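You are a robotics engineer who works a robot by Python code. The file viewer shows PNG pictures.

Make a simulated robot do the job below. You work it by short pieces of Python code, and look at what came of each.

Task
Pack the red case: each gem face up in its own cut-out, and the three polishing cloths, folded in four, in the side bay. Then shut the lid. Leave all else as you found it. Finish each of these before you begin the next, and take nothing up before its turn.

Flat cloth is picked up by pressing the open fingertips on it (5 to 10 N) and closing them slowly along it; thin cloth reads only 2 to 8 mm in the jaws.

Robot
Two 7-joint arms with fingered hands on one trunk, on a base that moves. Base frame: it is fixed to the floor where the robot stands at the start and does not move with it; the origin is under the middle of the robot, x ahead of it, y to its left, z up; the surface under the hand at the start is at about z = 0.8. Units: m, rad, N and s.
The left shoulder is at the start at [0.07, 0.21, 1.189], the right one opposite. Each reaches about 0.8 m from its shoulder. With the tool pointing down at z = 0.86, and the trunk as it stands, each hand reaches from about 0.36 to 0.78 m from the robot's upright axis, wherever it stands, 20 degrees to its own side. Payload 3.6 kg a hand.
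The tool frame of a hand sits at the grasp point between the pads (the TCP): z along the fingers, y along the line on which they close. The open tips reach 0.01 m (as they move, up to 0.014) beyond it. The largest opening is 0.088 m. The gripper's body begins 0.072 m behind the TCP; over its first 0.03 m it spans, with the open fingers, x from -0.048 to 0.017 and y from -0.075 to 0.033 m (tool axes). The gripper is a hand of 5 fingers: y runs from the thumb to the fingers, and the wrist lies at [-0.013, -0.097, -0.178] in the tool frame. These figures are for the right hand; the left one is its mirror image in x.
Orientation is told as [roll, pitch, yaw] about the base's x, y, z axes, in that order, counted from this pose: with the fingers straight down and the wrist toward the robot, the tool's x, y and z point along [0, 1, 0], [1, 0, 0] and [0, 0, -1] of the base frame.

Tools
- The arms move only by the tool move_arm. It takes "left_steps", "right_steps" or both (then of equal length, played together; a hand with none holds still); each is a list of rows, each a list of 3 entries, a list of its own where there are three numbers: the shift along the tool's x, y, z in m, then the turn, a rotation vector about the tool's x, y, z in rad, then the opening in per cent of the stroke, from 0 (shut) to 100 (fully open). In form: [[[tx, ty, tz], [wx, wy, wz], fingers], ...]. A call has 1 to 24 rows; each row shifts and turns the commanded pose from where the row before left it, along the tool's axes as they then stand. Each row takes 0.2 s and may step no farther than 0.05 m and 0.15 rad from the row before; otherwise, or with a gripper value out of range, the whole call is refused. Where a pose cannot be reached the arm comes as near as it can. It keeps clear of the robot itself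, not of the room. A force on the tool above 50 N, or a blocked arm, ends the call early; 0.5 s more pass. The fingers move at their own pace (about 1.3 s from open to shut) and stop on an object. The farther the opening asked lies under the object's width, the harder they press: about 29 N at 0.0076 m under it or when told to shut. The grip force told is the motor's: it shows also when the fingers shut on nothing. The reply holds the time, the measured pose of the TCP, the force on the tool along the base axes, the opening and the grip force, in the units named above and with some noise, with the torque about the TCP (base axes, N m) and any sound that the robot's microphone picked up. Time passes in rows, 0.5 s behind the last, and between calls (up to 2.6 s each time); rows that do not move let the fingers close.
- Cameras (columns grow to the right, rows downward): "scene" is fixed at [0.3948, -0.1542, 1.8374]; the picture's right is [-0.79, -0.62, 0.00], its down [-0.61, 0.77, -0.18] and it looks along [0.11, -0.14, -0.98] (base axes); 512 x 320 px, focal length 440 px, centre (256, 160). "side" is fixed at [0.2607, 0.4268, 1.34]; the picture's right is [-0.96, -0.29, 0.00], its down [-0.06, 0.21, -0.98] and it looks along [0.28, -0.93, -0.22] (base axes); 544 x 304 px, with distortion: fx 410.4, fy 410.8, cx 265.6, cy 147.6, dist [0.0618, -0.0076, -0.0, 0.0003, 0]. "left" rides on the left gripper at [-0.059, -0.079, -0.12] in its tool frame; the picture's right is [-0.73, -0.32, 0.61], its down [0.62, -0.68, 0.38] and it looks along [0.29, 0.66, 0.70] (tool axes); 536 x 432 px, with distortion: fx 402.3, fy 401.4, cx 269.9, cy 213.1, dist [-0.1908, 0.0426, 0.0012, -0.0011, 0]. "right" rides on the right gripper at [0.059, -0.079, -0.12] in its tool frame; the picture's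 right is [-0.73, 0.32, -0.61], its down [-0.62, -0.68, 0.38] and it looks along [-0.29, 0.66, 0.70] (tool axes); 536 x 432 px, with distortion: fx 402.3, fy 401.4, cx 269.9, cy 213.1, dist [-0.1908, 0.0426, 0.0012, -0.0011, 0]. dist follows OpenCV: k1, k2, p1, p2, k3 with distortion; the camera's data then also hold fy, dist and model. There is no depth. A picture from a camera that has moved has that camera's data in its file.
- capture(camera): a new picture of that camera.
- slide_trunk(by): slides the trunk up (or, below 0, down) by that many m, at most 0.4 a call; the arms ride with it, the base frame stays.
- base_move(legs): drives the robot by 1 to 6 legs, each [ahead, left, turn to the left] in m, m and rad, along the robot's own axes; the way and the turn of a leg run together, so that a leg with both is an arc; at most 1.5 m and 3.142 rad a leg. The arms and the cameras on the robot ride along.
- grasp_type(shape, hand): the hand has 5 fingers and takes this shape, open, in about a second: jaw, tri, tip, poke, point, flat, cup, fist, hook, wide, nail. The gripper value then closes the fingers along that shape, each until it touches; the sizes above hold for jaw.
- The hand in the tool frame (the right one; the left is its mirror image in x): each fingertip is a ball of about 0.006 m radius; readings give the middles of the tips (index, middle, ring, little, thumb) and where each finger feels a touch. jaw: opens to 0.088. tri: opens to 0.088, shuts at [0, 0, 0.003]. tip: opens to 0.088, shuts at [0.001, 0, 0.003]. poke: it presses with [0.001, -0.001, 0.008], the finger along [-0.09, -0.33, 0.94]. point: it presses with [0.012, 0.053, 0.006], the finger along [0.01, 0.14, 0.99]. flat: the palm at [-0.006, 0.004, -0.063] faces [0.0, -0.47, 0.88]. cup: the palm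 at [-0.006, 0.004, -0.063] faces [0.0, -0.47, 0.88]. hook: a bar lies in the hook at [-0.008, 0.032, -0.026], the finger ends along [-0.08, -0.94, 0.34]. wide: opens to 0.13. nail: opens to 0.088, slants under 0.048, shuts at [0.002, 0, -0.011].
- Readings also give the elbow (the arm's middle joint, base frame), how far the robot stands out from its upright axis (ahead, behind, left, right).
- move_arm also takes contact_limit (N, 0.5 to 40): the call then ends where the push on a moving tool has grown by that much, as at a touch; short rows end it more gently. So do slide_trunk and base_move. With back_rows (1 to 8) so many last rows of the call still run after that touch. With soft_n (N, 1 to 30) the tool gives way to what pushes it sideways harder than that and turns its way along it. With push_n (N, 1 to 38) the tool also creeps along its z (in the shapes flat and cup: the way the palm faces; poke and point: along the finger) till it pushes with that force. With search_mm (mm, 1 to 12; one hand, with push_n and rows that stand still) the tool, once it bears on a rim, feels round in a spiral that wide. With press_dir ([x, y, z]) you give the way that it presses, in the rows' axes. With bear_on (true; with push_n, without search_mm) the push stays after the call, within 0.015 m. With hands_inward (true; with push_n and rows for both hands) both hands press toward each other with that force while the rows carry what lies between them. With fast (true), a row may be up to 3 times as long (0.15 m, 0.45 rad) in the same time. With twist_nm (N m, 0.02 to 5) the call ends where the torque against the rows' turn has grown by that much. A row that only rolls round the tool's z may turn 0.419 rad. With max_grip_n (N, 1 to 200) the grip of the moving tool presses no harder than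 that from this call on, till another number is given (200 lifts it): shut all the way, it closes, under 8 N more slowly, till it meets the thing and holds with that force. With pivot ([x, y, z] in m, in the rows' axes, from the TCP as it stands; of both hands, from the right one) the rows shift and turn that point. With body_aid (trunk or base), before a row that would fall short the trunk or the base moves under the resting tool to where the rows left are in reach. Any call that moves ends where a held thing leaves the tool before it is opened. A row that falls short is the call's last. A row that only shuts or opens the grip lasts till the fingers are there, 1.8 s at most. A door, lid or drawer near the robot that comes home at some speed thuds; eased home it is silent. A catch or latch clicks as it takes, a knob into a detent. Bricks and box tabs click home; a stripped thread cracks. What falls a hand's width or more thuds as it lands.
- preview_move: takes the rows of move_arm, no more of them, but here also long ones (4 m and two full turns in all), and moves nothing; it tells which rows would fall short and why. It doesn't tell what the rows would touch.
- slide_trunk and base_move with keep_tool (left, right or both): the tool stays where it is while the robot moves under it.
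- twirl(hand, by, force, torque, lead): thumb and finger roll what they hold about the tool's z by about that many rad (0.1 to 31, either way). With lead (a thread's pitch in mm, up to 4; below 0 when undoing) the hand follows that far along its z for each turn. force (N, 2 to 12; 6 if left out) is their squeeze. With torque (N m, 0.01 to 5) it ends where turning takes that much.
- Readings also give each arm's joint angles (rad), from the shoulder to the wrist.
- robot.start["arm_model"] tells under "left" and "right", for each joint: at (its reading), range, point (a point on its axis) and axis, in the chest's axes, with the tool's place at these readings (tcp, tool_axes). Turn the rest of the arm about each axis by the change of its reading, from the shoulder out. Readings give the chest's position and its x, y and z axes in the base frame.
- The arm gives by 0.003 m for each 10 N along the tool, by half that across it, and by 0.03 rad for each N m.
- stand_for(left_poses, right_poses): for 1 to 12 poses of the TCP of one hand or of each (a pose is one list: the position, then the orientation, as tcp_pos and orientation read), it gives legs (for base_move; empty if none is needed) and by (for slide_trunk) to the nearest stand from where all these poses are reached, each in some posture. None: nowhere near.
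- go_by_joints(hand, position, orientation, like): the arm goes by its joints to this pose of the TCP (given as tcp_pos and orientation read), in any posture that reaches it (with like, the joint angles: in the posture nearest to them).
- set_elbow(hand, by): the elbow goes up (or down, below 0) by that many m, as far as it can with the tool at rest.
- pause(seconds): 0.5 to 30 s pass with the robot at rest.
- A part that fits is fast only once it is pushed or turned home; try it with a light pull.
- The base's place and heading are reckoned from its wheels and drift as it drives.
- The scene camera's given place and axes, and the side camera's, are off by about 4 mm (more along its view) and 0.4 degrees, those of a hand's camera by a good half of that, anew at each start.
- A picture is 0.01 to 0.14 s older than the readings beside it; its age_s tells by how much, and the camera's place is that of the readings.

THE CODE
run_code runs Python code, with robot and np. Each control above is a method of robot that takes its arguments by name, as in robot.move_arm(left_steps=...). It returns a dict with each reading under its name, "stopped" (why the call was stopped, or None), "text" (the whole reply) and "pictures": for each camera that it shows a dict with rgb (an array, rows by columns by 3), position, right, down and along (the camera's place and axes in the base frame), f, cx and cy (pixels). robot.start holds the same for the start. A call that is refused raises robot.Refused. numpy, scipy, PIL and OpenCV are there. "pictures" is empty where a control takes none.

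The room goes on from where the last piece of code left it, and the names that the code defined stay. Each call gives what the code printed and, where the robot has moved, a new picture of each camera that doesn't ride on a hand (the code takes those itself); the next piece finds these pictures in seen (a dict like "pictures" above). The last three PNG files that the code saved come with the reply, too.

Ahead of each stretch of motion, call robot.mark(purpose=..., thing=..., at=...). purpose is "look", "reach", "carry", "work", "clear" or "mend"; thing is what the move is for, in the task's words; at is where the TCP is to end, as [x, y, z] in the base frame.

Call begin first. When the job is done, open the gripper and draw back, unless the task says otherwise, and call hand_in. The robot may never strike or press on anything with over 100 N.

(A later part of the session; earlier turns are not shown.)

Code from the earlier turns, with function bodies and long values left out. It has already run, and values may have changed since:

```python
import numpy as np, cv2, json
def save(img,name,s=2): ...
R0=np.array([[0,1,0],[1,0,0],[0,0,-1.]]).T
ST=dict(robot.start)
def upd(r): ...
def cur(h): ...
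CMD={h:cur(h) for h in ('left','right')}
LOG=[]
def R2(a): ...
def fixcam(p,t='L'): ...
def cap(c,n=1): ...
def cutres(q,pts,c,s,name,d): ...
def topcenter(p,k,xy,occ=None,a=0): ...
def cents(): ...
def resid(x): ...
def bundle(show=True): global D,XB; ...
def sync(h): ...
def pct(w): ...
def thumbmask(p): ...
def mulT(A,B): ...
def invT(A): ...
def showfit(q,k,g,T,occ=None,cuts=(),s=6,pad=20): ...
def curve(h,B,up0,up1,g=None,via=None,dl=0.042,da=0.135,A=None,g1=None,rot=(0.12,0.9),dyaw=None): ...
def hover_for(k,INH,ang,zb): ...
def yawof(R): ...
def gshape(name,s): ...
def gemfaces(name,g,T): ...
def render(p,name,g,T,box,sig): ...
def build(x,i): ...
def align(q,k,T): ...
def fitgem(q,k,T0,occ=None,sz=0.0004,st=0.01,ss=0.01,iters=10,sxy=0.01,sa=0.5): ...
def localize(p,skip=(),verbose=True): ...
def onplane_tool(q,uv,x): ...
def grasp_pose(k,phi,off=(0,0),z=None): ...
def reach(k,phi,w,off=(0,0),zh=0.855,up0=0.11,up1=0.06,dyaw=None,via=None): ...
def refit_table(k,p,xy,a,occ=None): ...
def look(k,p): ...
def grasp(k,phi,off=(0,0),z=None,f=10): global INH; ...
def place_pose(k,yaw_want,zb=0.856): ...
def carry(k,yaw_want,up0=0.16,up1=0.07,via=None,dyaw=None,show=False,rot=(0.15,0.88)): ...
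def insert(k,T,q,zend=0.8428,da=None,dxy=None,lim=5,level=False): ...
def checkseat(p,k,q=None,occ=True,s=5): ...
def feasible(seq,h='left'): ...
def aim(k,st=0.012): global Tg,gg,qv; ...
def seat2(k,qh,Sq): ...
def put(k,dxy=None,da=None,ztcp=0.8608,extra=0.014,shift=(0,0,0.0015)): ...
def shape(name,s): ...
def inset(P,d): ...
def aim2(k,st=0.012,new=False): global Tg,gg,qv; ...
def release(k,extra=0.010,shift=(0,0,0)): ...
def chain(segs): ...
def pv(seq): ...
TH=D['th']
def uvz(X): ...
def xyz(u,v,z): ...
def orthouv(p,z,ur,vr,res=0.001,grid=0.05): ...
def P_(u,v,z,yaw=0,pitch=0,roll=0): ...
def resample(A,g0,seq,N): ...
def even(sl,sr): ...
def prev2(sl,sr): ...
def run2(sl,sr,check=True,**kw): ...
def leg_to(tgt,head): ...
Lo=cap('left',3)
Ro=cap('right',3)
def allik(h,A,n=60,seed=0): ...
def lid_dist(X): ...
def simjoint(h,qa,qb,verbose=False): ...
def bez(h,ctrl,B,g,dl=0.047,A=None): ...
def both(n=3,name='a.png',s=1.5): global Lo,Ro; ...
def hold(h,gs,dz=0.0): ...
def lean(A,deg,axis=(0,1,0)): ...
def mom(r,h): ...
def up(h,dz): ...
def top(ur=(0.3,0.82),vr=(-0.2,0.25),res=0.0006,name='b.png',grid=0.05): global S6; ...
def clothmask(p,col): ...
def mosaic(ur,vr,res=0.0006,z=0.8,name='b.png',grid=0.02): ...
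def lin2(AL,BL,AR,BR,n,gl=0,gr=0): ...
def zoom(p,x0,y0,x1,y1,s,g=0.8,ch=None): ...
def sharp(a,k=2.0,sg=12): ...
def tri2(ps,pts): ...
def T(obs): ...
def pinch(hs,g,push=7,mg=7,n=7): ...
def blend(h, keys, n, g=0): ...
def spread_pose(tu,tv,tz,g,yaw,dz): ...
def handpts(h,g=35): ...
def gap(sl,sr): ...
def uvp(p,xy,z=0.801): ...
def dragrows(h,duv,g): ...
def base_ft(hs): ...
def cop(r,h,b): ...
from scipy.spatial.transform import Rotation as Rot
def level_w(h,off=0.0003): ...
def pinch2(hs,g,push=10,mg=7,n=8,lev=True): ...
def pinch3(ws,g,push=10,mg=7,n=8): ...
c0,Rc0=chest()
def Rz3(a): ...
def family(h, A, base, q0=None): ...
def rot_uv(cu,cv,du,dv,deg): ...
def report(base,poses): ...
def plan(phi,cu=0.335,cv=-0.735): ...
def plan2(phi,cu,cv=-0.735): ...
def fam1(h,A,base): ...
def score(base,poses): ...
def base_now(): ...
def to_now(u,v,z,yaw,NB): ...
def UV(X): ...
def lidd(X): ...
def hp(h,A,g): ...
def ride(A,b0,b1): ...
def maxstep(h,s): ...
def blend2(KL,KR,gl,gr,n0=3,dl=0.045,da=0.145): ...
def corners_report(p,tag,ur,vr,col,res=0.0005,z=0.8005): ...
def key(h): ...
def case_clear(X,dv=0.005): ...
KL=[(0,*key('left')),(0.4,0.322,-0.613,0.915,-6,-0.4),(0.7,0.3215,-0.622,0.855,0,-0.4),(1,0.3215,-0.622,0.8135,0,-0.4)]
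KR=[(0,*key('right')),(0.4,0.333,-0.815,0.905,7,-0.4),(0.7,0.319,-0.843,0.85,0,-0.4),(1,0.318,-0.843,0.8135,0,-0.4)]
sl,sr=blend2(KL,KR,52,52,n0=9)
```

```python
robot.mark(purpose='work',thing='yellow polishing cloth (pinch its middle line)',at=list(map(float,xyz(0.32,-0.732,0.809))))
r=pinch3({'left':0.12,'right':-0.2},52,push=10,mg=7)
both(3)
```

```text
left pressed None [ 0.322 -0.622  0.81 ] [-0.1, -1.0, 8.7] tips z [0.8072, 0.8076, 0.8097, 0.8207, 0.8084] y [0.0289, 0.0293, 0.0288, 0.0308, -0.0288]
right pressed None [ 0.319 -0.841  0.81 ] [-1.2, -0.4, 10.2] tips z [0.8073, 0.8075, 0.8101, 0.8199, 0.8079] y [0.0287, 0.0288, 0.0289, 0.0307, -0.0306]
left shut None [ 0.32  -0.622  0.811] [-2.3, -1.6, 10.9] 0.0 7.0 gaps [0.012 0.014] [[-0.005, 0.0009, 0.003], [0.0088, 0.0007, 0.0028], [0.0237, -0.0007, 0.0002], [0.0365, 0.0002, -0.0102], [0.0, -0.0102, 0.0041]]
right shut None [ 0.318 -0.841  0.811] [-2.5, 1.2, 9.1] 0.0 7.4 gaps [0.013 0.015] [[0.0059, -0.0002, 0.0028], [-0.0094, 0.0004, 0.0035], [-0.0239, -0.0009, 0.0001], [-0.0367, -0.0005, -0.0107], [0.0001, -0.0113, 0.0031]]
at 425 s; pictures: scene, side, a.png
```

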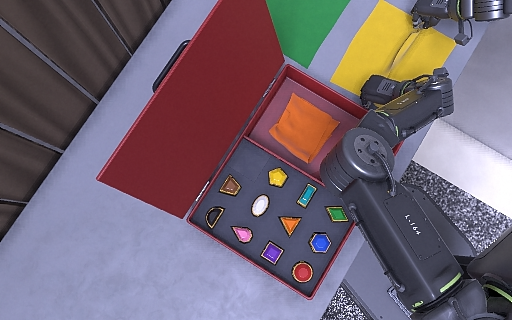

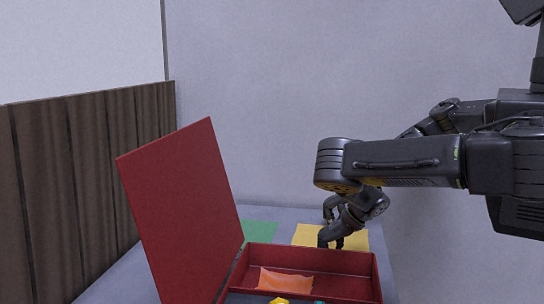

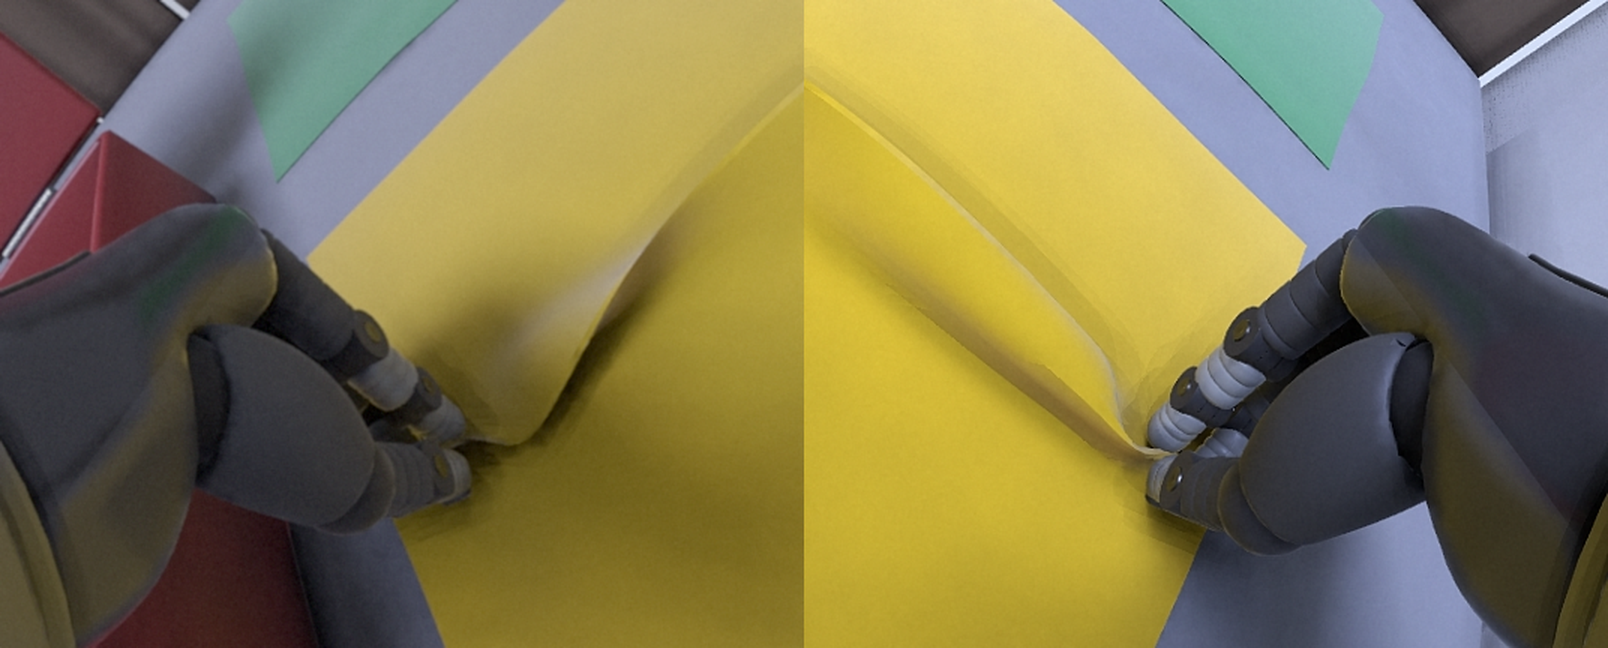

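```python
robot.mark(purpose='work',thing='yellow polishing cloth (first fold)',at=list(map(float,xyz(0.43,-0.765,0.822))))
kl=key('left'); kr=key('right')
KL=[(0,*kl),(0.3,kl[0],kl[1],0.818,kl[3],kl[4]),(1,0.319,-0.622,0.853,0,-0.4)]
KR=[(0,*kr),(0.3,kr[0],kr[1],0.818,kr[3],kr[4]),(1,0.316,-0.842,0.853,0,-0.4)]
sl,sr=blend2(KL,KR,0,0,n0=4)
r=run2(sl,sr,max_grip_n=12)
both(3)
for h in ('left','right'):
    t=np.array(ST[h+'_fingertips']); print(h,np.round(np.linalg.norm(t[:2]-t[4],axis=1),4))
```

```text
left uvz [ 0.321 -0.622  0.848] err [ 1.6  0.3 -5.1] rpy [ 0.  -0.5  6.3] F [-0.7, -2.5, -1.0] w 0.0 gf 11.7 elbow [ 0.309 -0.371  1.171] touch None
right uvz [ 0.317 -0.843  0.847] err [ 0.7 -1.2 -6.2] rpy [ 0.1 -0.4  6.6] F [-1.4, 2.0, -0.6] w 0.0 gf 11.9 elbow [-0.026 -0.921  1.172] touch None
t 426.1 stop None ['stands out: [0.57, 0.27, 0.27, 0.55]']
left [0.011 0.012]
right [0.012 0.012]
at 426 s; pictures: scene, side, a.png
```

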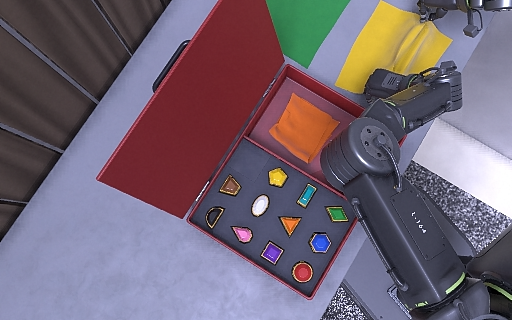

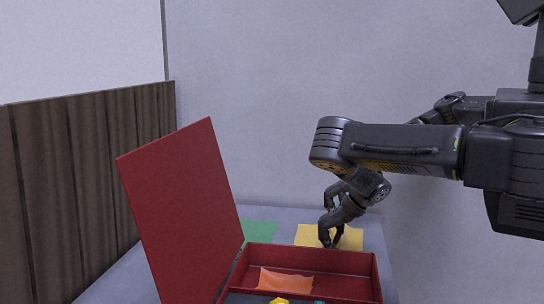

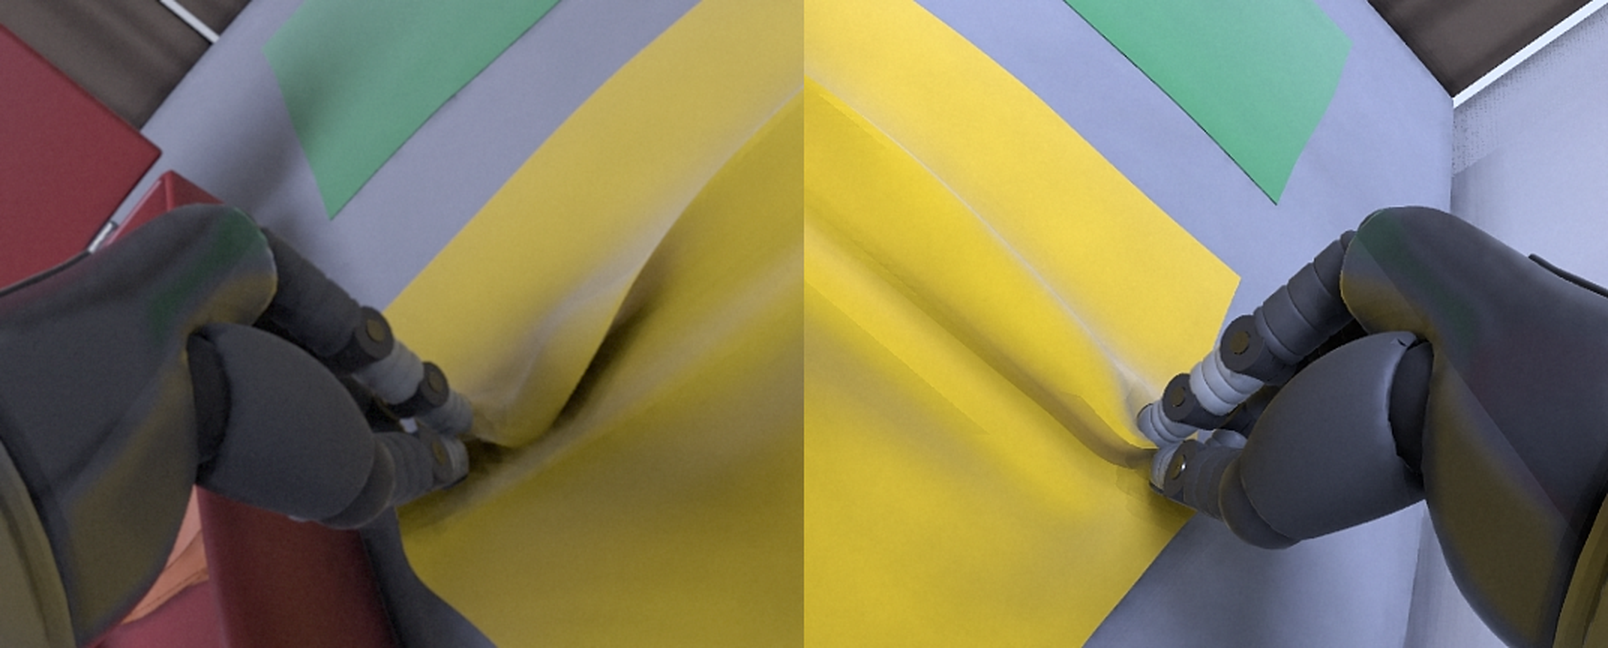

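```python
PHI=-17.0; CU,CV=0.365,-0.745; HS=0.1102
def side(du,sg,z,phi=None,pitch=-0.4,hs=None):
    phi=PHI if phi is None else phi
    return (*rot_uv(CU,CV,du,sg*(hs or HS),phi),z,phi,pitch)
def pairkeys(rows):
    # rows: t,cu,cv,z,phi,pitch,half separation
    KL=[];KR=[]
    for t,cu,cv,z,phi,pit,hs in rows:
        KL.append((t,*rot_uv(cu,cv,0,hs,phi),z,phi,pit)); KR.append((t,*rot_uv(cu,cv,0,-hs,phi),z,phi,pit))
    return KL,KR
def pairpath(rows,n,g=0):
    from scipy.interpolate import PchipInterpolator as PC
    K=np.array(rows,float); f=PC(K[:,0],K[:,1:]); sl=[];sr=[]
    for t in np.linspace(K[0,0],K[-1,0],n+1)[1:]:
        cu,cv,z,phi,pit,hs=f(t)
        sl.append((P_(*rot_uv(cu,cv,0,hs,phi),z,yaw=phi,pitch=pit),g)); sr.append((P_(*rot_uv(cu,cv,0,-hs,phi),z,yaw=phi,pitch=pit),g))
    return sl,sr
hc=rot_uv(CU,CV,-0.10,0,PHI); print(hc)
sl,sr=pairpath([(0,0.3175,-0.732,0.853,0,-0.4,0.110),(0.45,0.312,-0.731,0.925,-2,-0.4,0.110),(1,*hc,0.955,PHI,-0.4,0.110)],10)
print(gap(sl,sr))
r=run2(sl,sr)
both(3); Sd=cap('side',3); save(Sd['rgb'][120:304,200:480],'b.png',4)
```

```text
(np.float64(0.26936952440369644), np.float64(-0.7157628295277263))
[0.055 0.055 0.055 0.055 0.055 0.055 0.055 0.055 0.055 0.055]
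left uvz [ 0.303 -0.611  0.949] err [ 1.2 -0.6 -5.8] rpy [  0.1  -0.4 -10.4] F [-0.6, -2.2, -0.5] w 0.0 gf 11.9 elbow [ 0.309 -0.343  1.282] touch None
right uvz [ 0.238 -0.822  0.949] err [ 0.6 -1.1 -5.9] rpy [  0.2  -0.5 -10.5] F [-1.2, 1.4, -0.8] w 0.0 gf 12.2 elbow [-0.118 -0.928  1.193] touch None
t 428.9 stop None ['stands out: [0.48, 0.27, 0.27, 0.58]']
at 430 s; pictures: scene, side, a.png, b.png
```

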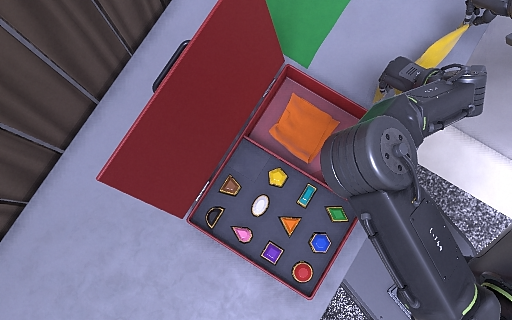

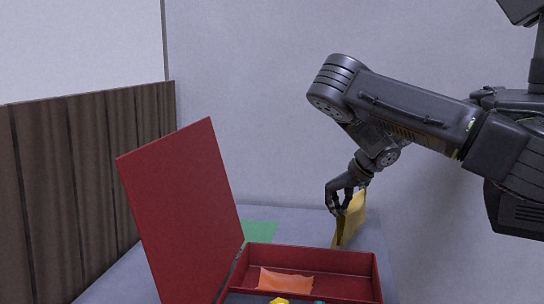

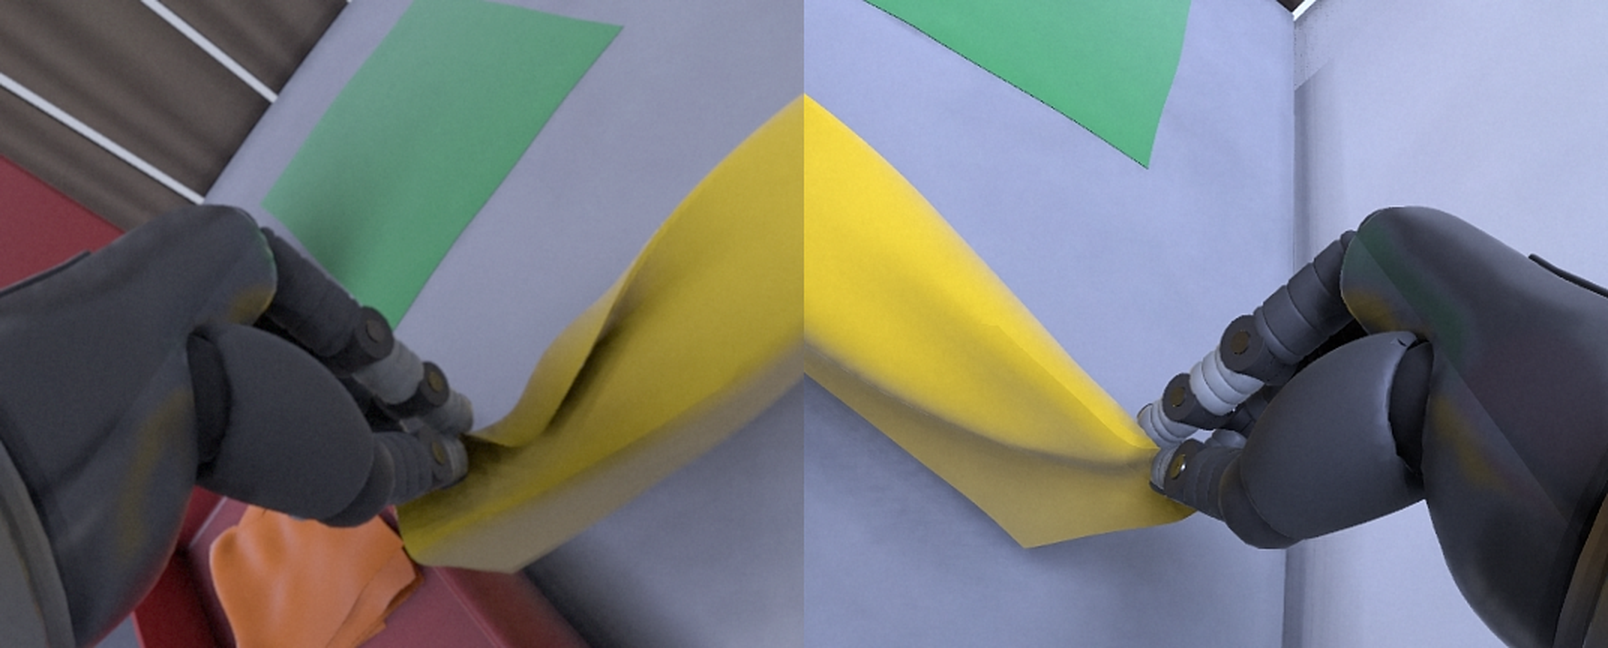

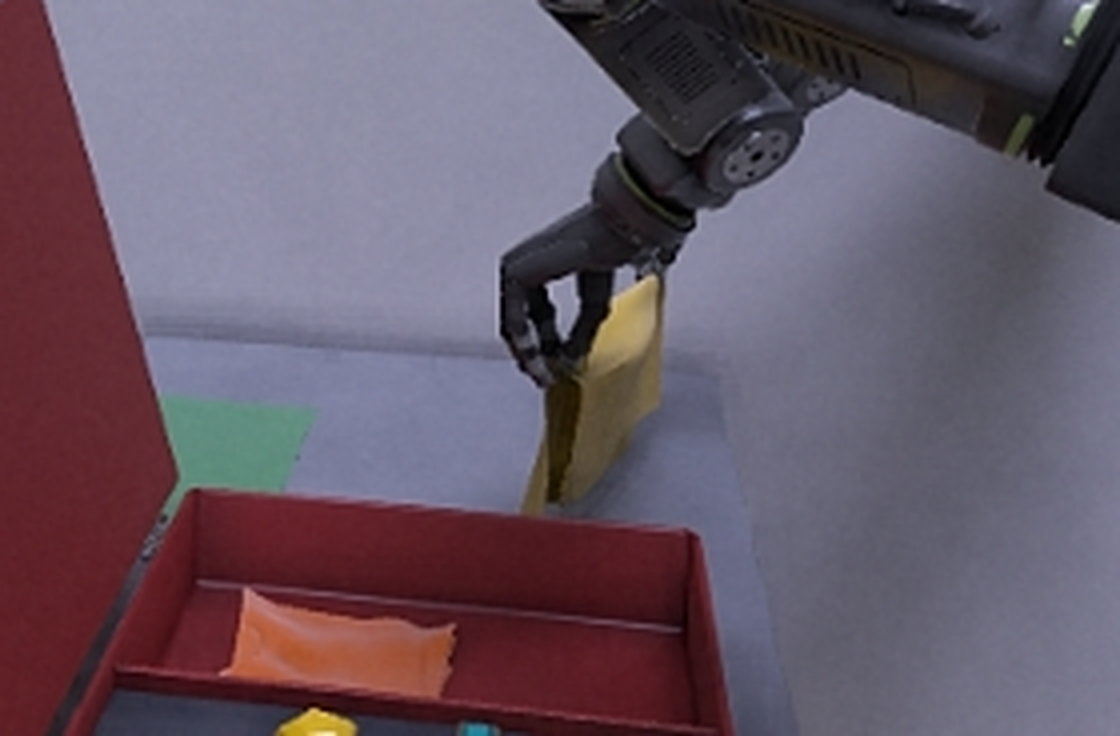

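```python
def rayuv(p,xy):
    a=np.array(uvp(p,xy,0.8)); b=np.array(uvp(p,xy,0.9))
    a=np.r_[a[:2],0.8]; b=np.r_[b[:2],0.9]; d=(a-b)/np.linalg.norm(a-b); return a,d
def tri2(rs):
    A=np.zeros((3,3)); b=np.zeros(3)
    for o,d in rs: M=np.eye(3)-np.outer(d,d); A+=M; b+=M@o
    X=np.linalg.solve(A,b); return np.round(X,4),[round(float(np.linalg.norm((np.eye(3)-np.outer(d,d))@(X-o))),4) for o,d in rs]
try:
    print(tri2([rayuv(fixcam(Lo),(520/1.5,570/1.5)),rayuv(Sd,(200+565/4,120+500/4))]))
    print(tri2([rayuv(fixcam(Ro,'R'),((1025-804)/1.5,547/1.5)),rayuv(Sd,(200+660/4,120+410/4))]))
except Exception as e: print(e)
```

```text
(array([ 0.29 , -0.583,  0.873]), [0.0002, 0.0002])
(array([ 0.219, -0.824,  0.839]), [0.0022, 0.0022])
at 430 s; pictures: none, as the robot has not moved
```

```python
sync('left'); sync('right')
a=uvz(CMD['left'][0]); b=uvz(CMD['right'][0]); m=(a+b)/2; hs=np.linalg.norm((a-b)[:2])/2; print(m,hs)
ec=rot_uv(CU,CV,0.075,0,PHI); mid=rot_uv(CU,CV,-0.02,0,PHI)
sl,sr=pairpath([(0,m[0],m[1],m[2],PHI,-0.4,hs),(0.5,*mid,0.878,PHI,-0.4,hs),(1,*ec,0.822,PHI,-0.4,hs)],12)
print([round(float(case_clear(hp('left',A,0)).min()),3) for A,g in sl],[round(float(lidd(hp('left',A,0)).min()),3) for A,g in sl])
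r=run2(sl,sr)
both(3); top((0.2,0.56),(-0.92,-0.52),0.0005,'b.png',0.02)
```

```text
[ 0.27  -0.717  0.949] 0.1102815714432833
[0.064, 0.054, 0.047, 0.042, 0.036, 0.033, 0.034, 0.038, 0.043, 0.048, 0.043, 0.041] [0.184, 0.169, 0.154, 0.139, 0.125, 0.11, 0.097, 0.084, 0.073, 0.065, 0.062, 0.061]
left uvz [ 0.469 -0.661  0.822] err [-0.5  0.2  0.1] rpy [  0.2  -0.3 -10.8] F [-1.1, -2.6, -0.4] w 0.0 gf 12.2 elbow [ 0.304 -0.359  1.11 ] touch None
right uvz [ 0.404 -0.873  0.822] err [-0.4 -0.4  0.2] rpy [  0.   -0.1 -10.5] F [-1.7, 1.7, -0.2] w 0.0 gf 11.8 elbow [ 0.061 -0.884  1.156] touch None
t 433.3 stop None ['stands out: [0.66, 0.27, 0.27, 0.49]']
at 433 s; pictures: scene, side, a.png, b.png
```

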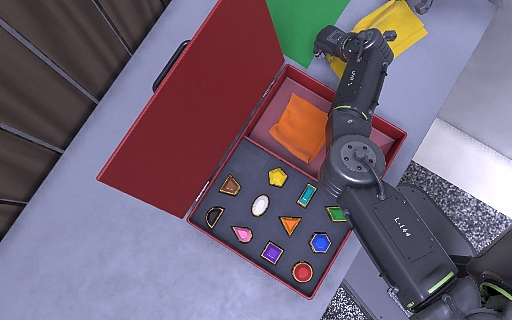

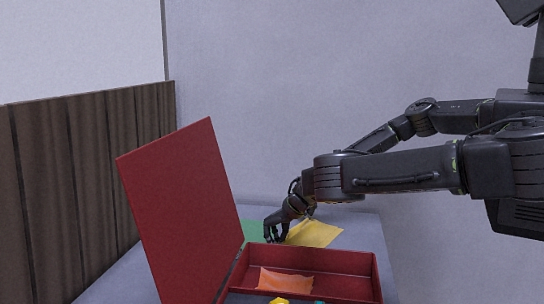

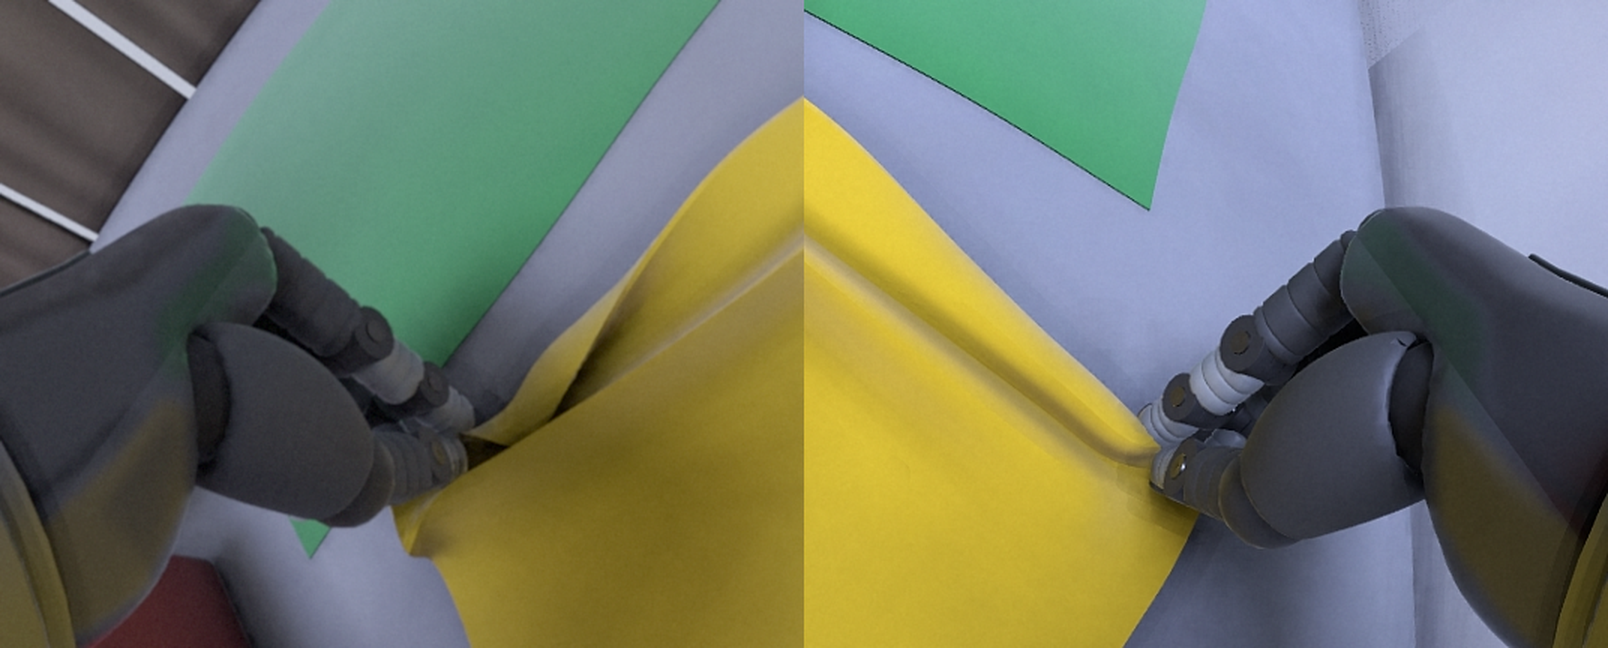

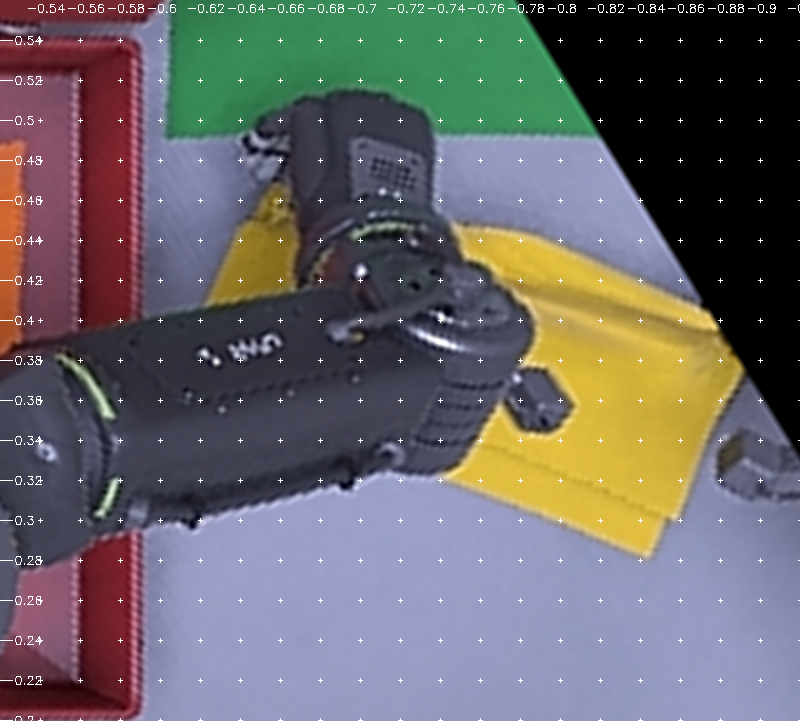

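```python
robot.mark(purpose='clear',thing='yellow polishing cloth',at=list(map(float,xyz(0.44,-0.77,0.88))))
e1=rot_uv(CU,CV,0.108,0,PHI); e2=rot_uv(CU,CV,0.112,0,PHI)
sl,sr=pairpath([(0,*ec,0.822,PHI,-0.4,hs),(0.3,*rot_uv(CU,CV,0.081,0,PHI),0.818,PHI,-0.4,hs),(1,*e1,0.818,PHI,-0.4,hs)],5,g=35)
s2l,s2r=pairpath([(0,*e1,0.818,PHI,-0.4,hs),(0.4,*e2,0.84,PHI,-0.4,hs),(1,*rot_uv(CU,CV,0.095,0,PHI),0.875,PHI,-0.4,hs)],3,g=45)
sl+=s2l; sr+=s2r
print([round(float(case_clear(hp('left',A,g)).min()),3) for A,g in sl],[round(float(lidd(hp('left',A,g)).min()),3) for A,g in sl])
r=run2(sl,sr)
both(3); top((0.2,0.56),(-0.92,-0.52),0.0005,'b.png',0.02)
```

```text
[0.04, 0.041, 0.043, 0.045, 0.048, 0.059, 0.072, 0.069] [0.06, 0.061, 0.061, 0.063, 0.065, 0.066, 0.067, 0.066]
left uvz [ 0.489 -0.668  0.875] err [ 0.9 -0.2 -0.3] rpy [  0.2  -0.4 -10.9] F [-0.7, -0.6, -0.8] w 0.0394 gf 0.1 elbow [ 0.308 -0.355  1.118] touch None
right uvz [ 0.424 -0.879  0.875] err [ 0.1 -0.9 -0.5] rpy [ -0.2  -0.3 -10.5] F [-1.4, 0.8, -0.6] w 0.0374 gf 0.0 elbow [ 0.065 -0.885  1.184] touch None
t 435.6 stop None ['stands out: [0.7, 0.27, 0.27, 0.49]']
at 436 s; pictures: scene, side, a.png, b.png
```

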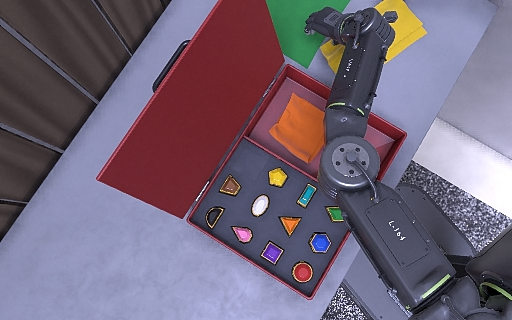

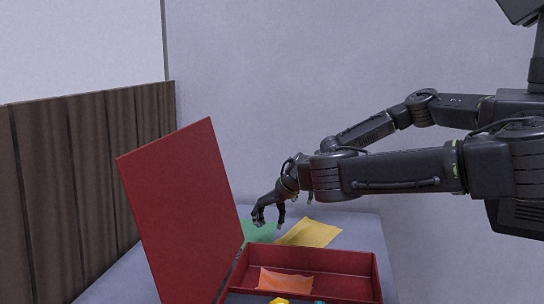

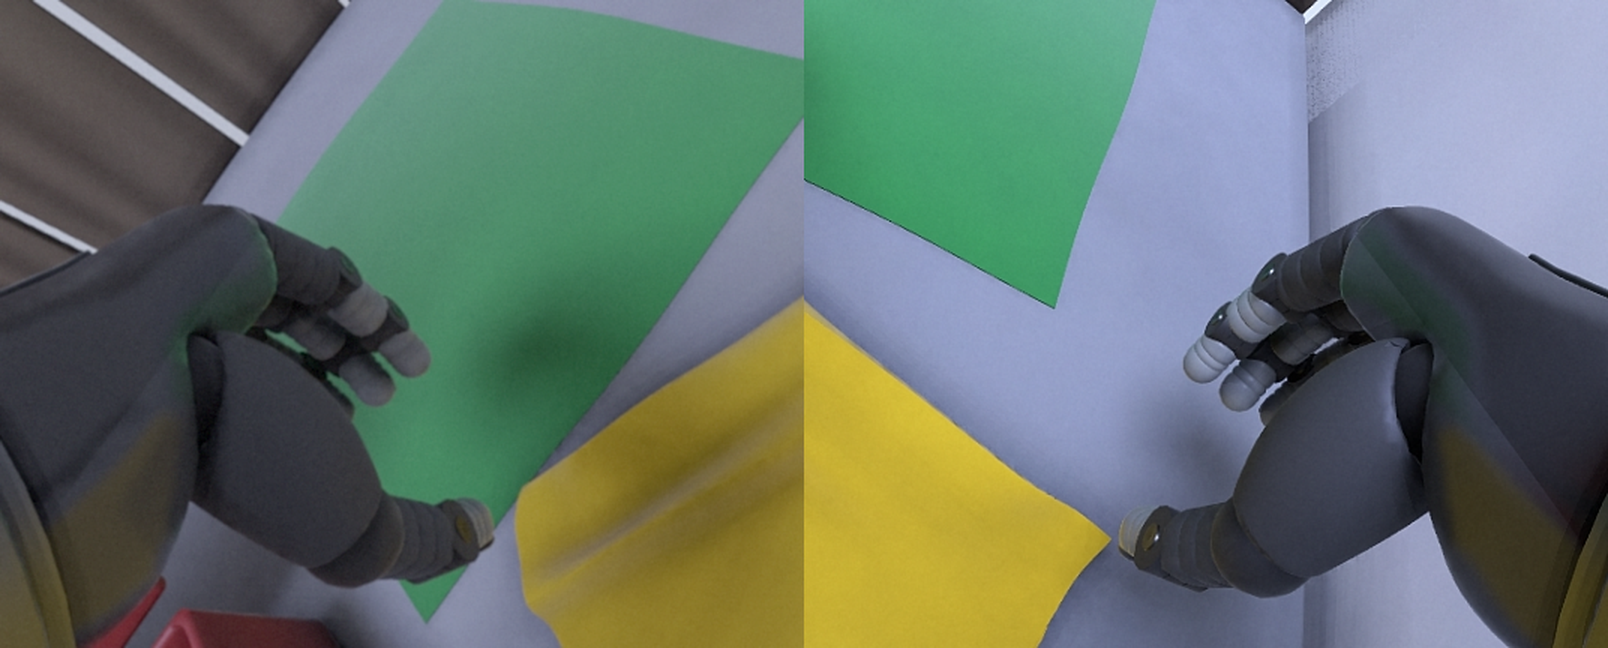

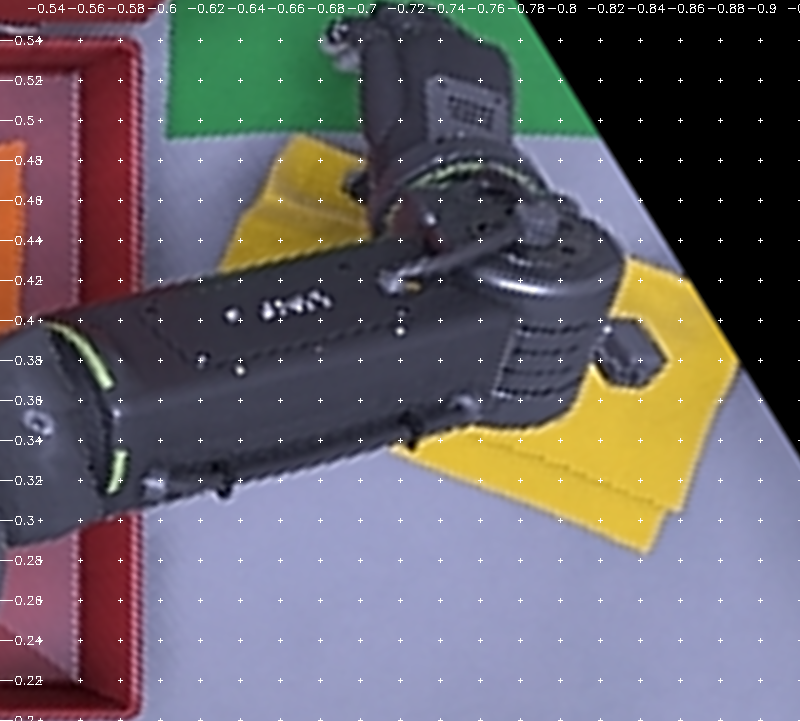

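```python
b=base_now()
for nm,h,A in [('L','left',P_(0.362,-0.728,0.81,yaw=-110)),('R','right',P_(0.437,-0.765,0.81,yaw=70)),('R2','right',P_(0.425,-0.76,0.81,yaw=70)),('Rh','right',P_(0.44,-0.79,0.90,yaw=65))]:
    print(nm,np.round(family(h,A,b)[:3],2))
    print(nm,'fwd',np.round(family(h,A,(b[0]+0.03,b[1]-0.01,b[2]))[:2],2))
print(ST['chest position'])
Sd=cap('side',3); save(Sd['rgb'][190:280,230:390],'c.png',7)
```

```text
L [[ 0.98  0.12 -1.19  1.02  1.26 -0.93 -0.58  0.29 -0.3   1.03  0.49]
 [ 0.88  0.06 -0.97  1.02  1.08 -1.04 -0.64  0.27 -0.31  1.01  0.37]
 [ 1.05  0.14 -1.34  1.02  1.38 -0.85 -0.56  0.3  -0.29  1.04  0.54]]
L fwd [[ 0.95  0.17 -1.24  1.19  1.19 -0.92 -0.43  0.32 -0.29  1.02  0.5 ]
 [ 0.81  0.1  -0.99  1.19  1.01 -1.06 -0.52  0.29 -0.3   0.99  0.35]]
R []
R fwd []
R2 []
R2 fwd []
Rh []
Rh fwd []
[-0.0457, -0.4085, 1.1948]
at 436 s; pictures: c.png
```

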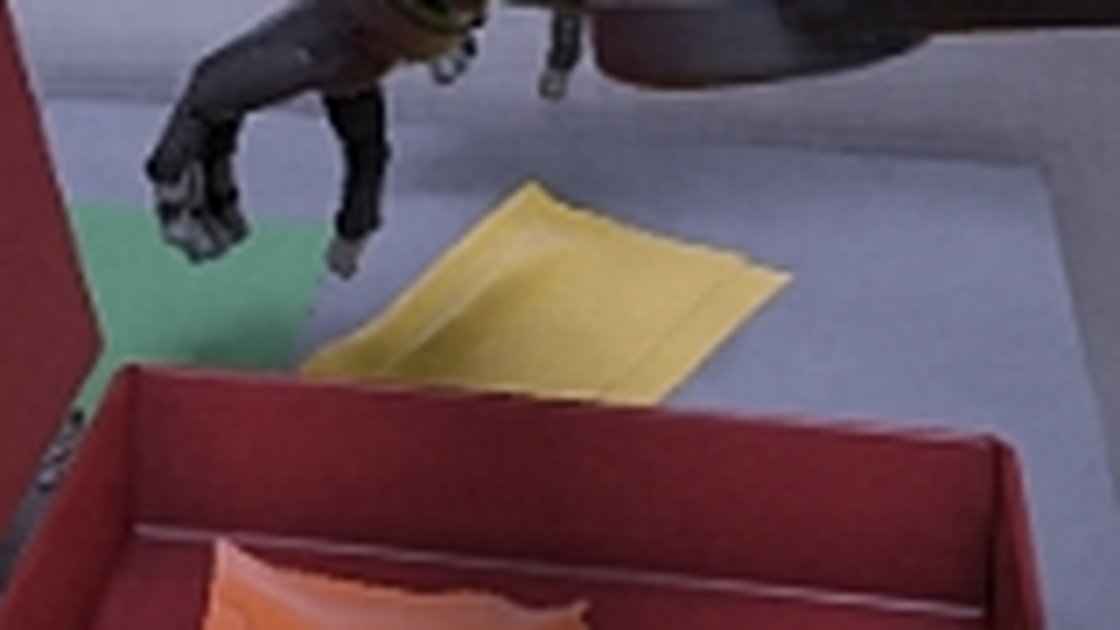

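```python
print(c0,Rc0,ST['chest axes'])
def refresh():
    global c0,Rc0
    c0=np.array(ST['chest position'],float); Rc0=np.array(ST['chest axes'],float).T
refresh(); print(Rc0)
for nm,h,A in [('L','left',P_(0.362,-0.728,0.81,yaw=-110)),('R','right',P_(0.437,-0.765,0.81,yaw=70)),('R2','right',P_(0.425,-0.76,0.81,yaw=70)),('Rh','right',P_(0.44,-0.79,0.90,yaw=65)),('now','right',cur('right'))]:
    print(nm,np.round(family(h,A,b)[:3],2))
    print(nm,'fwd',np.round(family(h,A,(b[0]+0.03,b[1]-0.01,b[2]))[:2],2))
```

```text
[-0.064 -0.491  1.194] [[ 0.994 -0.111  0.002]
 [ 0.111  0.994  0.001]
 [-0.002 -0.001  1.   ]] [[0.9775, -0.2109, -0.0023], [0.2109, 0.9775, 0.0009], [0.0021, -0.0014, 1.0]]
[[ 0.978  0.211  0.002]
 [-0.211  0.978 -0.001]
 [-0.002  0.001  1.   ]]
L [[ 1.07 -0.27 -1.16  0.49  1.44 -1.01 -1.09  0.25 -0.41  1.06  0.13]
 [ 1.03 -0.29 -1.    0.49  1.28 -1.05 -1.1   0.24 -0.41  1.06  0.11]
 [ 1.09 -0.26 -1.27  0.49  1.56 -0.98 -1.08  0.25 -0.41  1.07  0.14]]
L fwd [[ 1.   -0.13 -1.24  0.85  1.36 -1.   -0.85  0.29 -0.38  1.03  0.28]
 [ 0.92 -0.16 -1.06  0.85  1.19 -1.08 -0.88  0.28 -0.38  1.02  0.24]]
R [[ 1.14  0.21 -0.89  0.27  1.57 -1.35 -1.71  0.16 -0.75  1.08  0.07]
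 [ 1.14  0.21 -0.87  0.28  1.55 -1.35 -1.7   0.16 -0.75  1.08  0.06]
 [ 1.15  0.22 -1.03  0.28  1.7  -1.33 -1.71  0.16 -0.75  1.08  0.09]]
R fwd [[ 0.95  0.43 -0.88  0.83  1.55 -1.32 -1.43  0.13 -0.81  1.04  0.09]
 [ 0.95  0.43 -0.87  0.83  1.54 -1.33 -1.43  0.13 -0.81  1.04  0.09]]
R2 [[ 1.03  0.34 -0.89  0.6   1.56 -1.34 -1.54  0.13 -0.78  1.05  0.08]
 [ 1.03  0.34 -0.87  0.6   1.54 -1.34 -1.54  0.13 -0.78  1.05  0.07]
 [ 1.07  0.36 -1.04  0.6   1.69 -1.29 -1.54  0.13 -0.79  1.06  0.12]]
R2 fwd [[ 0.91  0.48 -0.88  0.95  1.55 -1.31 -1.37  0.12 -0.82  1.03  0.1 ]
 [ 0.9   0.48 -0.87  0.95  1.54 -1.32 -1.37  0.12 -0.82  1.03  0.1 ]]
Rh [[ 1.2   0.45 -1.03  0.7   1.7  -1.38 -1.36  0.13 -0.81  1.1   0.03]
 [ 1.19  0.45 -1.02  0.7   1.7  -1.38 -1.36  0.13 -0.81  1.1   0.03]
 [ 1.2   0.45 -1.02  0.7   1.7  -1.38 -1.36  0.13 -0.81  1.1   0.03]]
Rh fwd [[ 1.08  0.57 -0.94  1.01  1.64 -1.37 -1.21  0.12 -0.85  1.08  0.04]
 [ 1.07  0.57 -0.92  1.01  1.63 -1.38 -1.21  0.12 -0.85  1.08  0.03]]
now [[ 0.94  0.76 -0.98  1.33  0.82 -0.99  0.5   0.03 -0.87  1.06  0.42]
 [ 0.73  0.59 -0.54  1.33  0.62 -1.15  0.29  0.04 -0.83  1.01  0.26]
 [ 1.06  0.8  -1.19  1.33  0.9  -0.91  0.58  0.04 -0.88  1.09  0.5 ]]
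now fwd [[ 0.87  0.85 -0.97  1.5   0.79 -1.02  0.58  0.04 -0.89  1.06  0.4 ]
 [ 0.63  0.66 -0.51  1.5   0.61 -1.19  0.35  0.04 -0.85  1.    0.22]]
at 436 s; pictures: none, as the robot has not moved
```

```python
robot.mark(purpose='reach',thing='yellow polishing cloth (second fold)',at=list(map(float,xyz(0.395,-0.745,0.815))))
r=upd(robot.base_move(legs=[[0.035,0.0,0.0]])); LOG.append(r['text']); sync('left'); sync('right'); refresh()
print(r['stopped'],np.round(base_now(),3),np.round(key('left'),3),np.round(key('right'),3))
kl=key('left'); kr=key('right')
KL=[(0,*kl),(0.5,0.405,-0.668,0.895,-62,0),(1,0.348,-0.70,0.89,-108,-0.4)]
KR=[(0,*kr),(0.5,0.445,-0.845,0.895,27,0),(1,0.432,-0.785,0.89,68,-0.4)]
sl,sr=blend2(KL,KR,58,58,n0=9)
print(len(sl),gap(sl,sr),[round(float(case_clear(hp('left',A,g)).min()),3) for A,g in sl])
print(prev2(sl,sr))
```

```text
None [ -0.062  -0.406 -18.314] [  0.522  -0.679   0.875 -17.283  -0.401] [  0.456  -0.89    0.874 -16.881  -0.286]
12 [0.072 0.089 0.107 0.119 0.11  0.104 0.094 0.075 0.059 0.046 0.041 0.04 ] [0.082, 0.074, 0.068, 0.064, 0.061, 0.059, 0.059, 0.062, 0.067, 0.073, 0.078, 0.086]
['every row is in reach']
at 437 s; pictures: scene, side
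```

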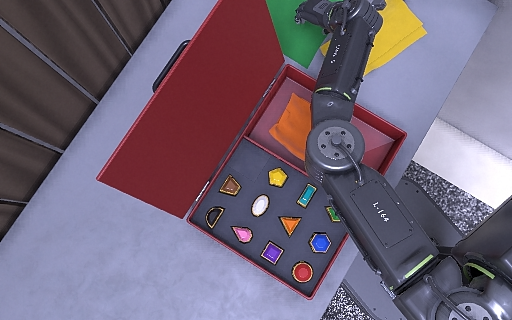

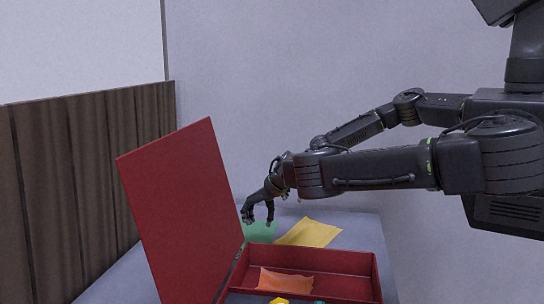

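```python
r=run2(sl,sr)
both(3); mosaic((0.26,0.54),(-0.92,-0.56),0.0005,0.803,'b.png',0.02); top((0.24,0.54),(-0.92,-0.56),0.0005,'c.png',0.02)
```

```text
left uvz [ 0.348 -0.7    0.89 ] err [-0.3  0.1  0.1] rpy [   0.    -0.4 -101.7] F [0.7, 0.3, 0.0] w 0.049 gf 0.1 elbow [ 0.359 -0.323  1.121] touch None
right uvz [ 0.432 -0.784  0.89 ] err [-0.5  0.5  0.3] rpy [ 0.1 -0.4 74.4] F [0.1, -0.5, -0.1] w 0.0508 gf 0.1 elbow [ 0.121 -0.874  1.138] touch None
t 440.4 stop None ['stands out: [0.64, 0.27, 0.28, 0.45]']
at 440 s; pictures: scene, side, a.png, b.png, c.png
```

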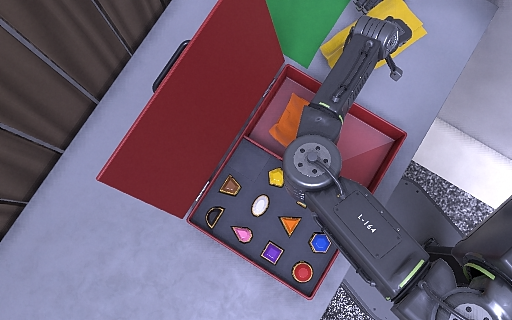

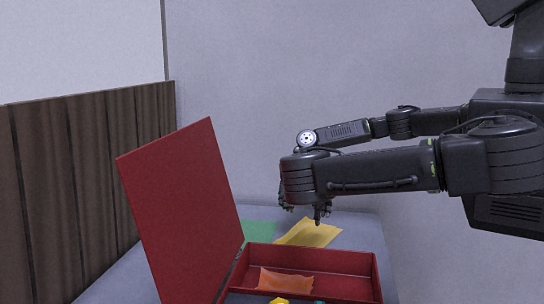

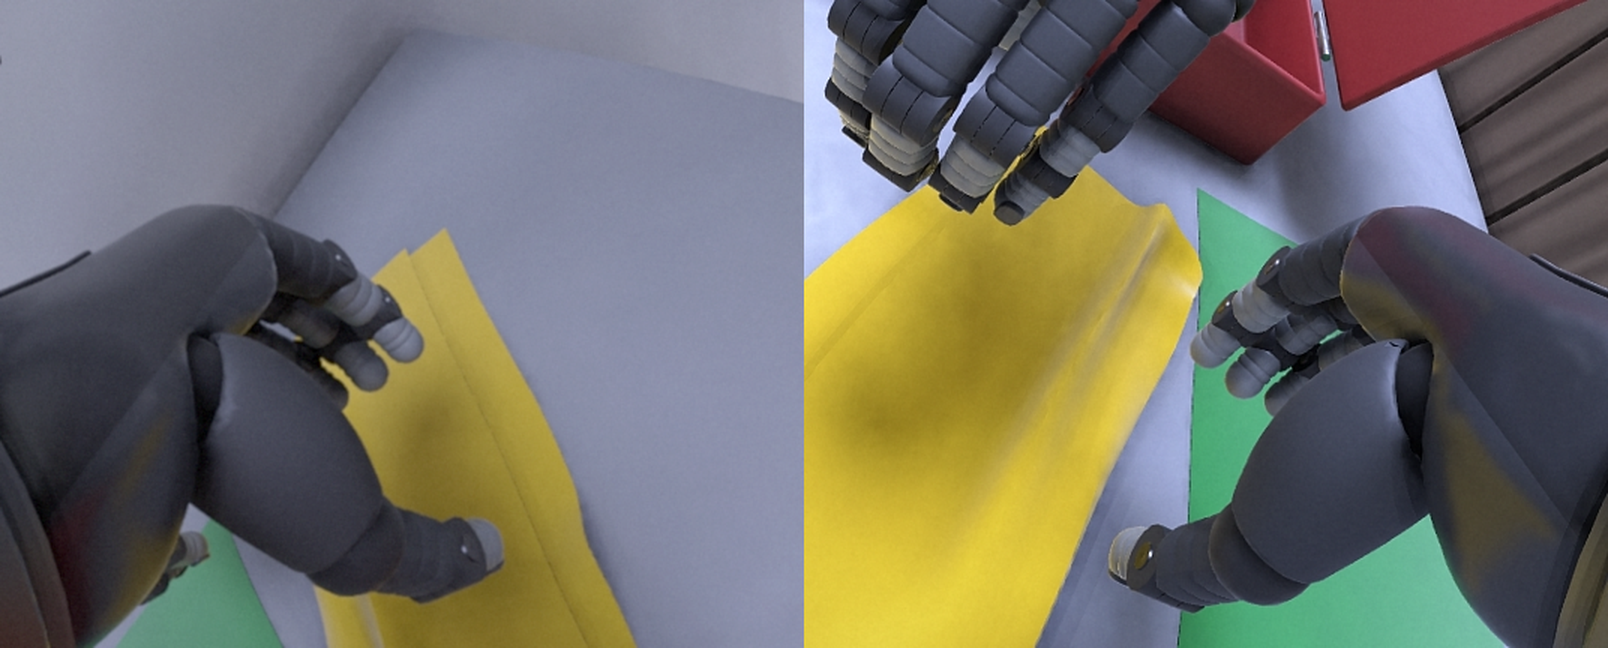

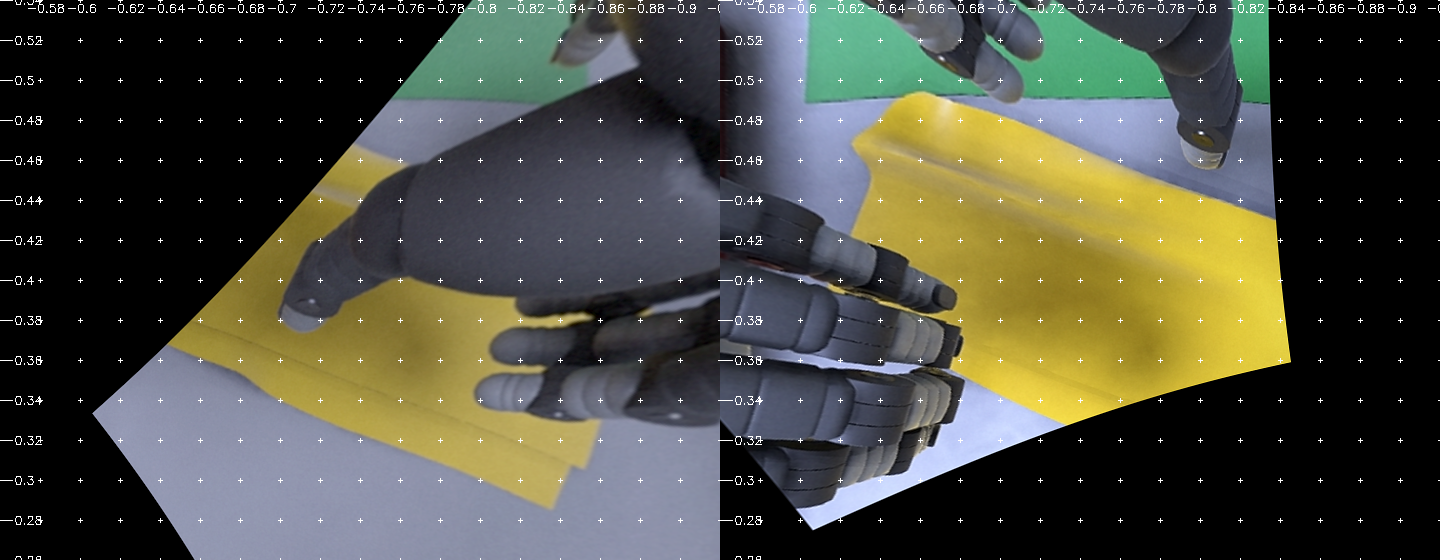

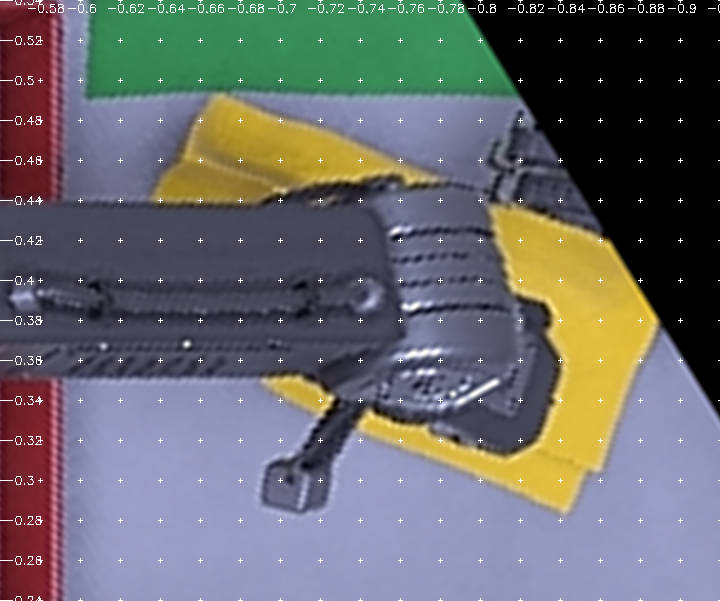

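```python
kl=key('left'); kr=key('right')
NL=(0.357,-0.7405); NR=(0.4312,-0.7788)
KL=[(0,*kl),(0.6,*NL,0.845,-113,-0.4),(1,*NL,0.8165,-113,-0.4)]
KR=[(0,*kr),(0.6,*NR,0.845,67,-0.4),(1,*NR,0.8175,67,-0.4)]
sl,sr=blend2(KL,KR,58,58,n0=5)
print(len(sl),gap(sl,sr),gap([(sl[-1][0],0)],[(sr[-1][0],0)]))
print(prev2(sl,sr))
```

```text
5 [0.028 0.019 0.015 0.015 0.015] [0.015]
['every row is in reach']
at 440 s; pictures: scene, side
```

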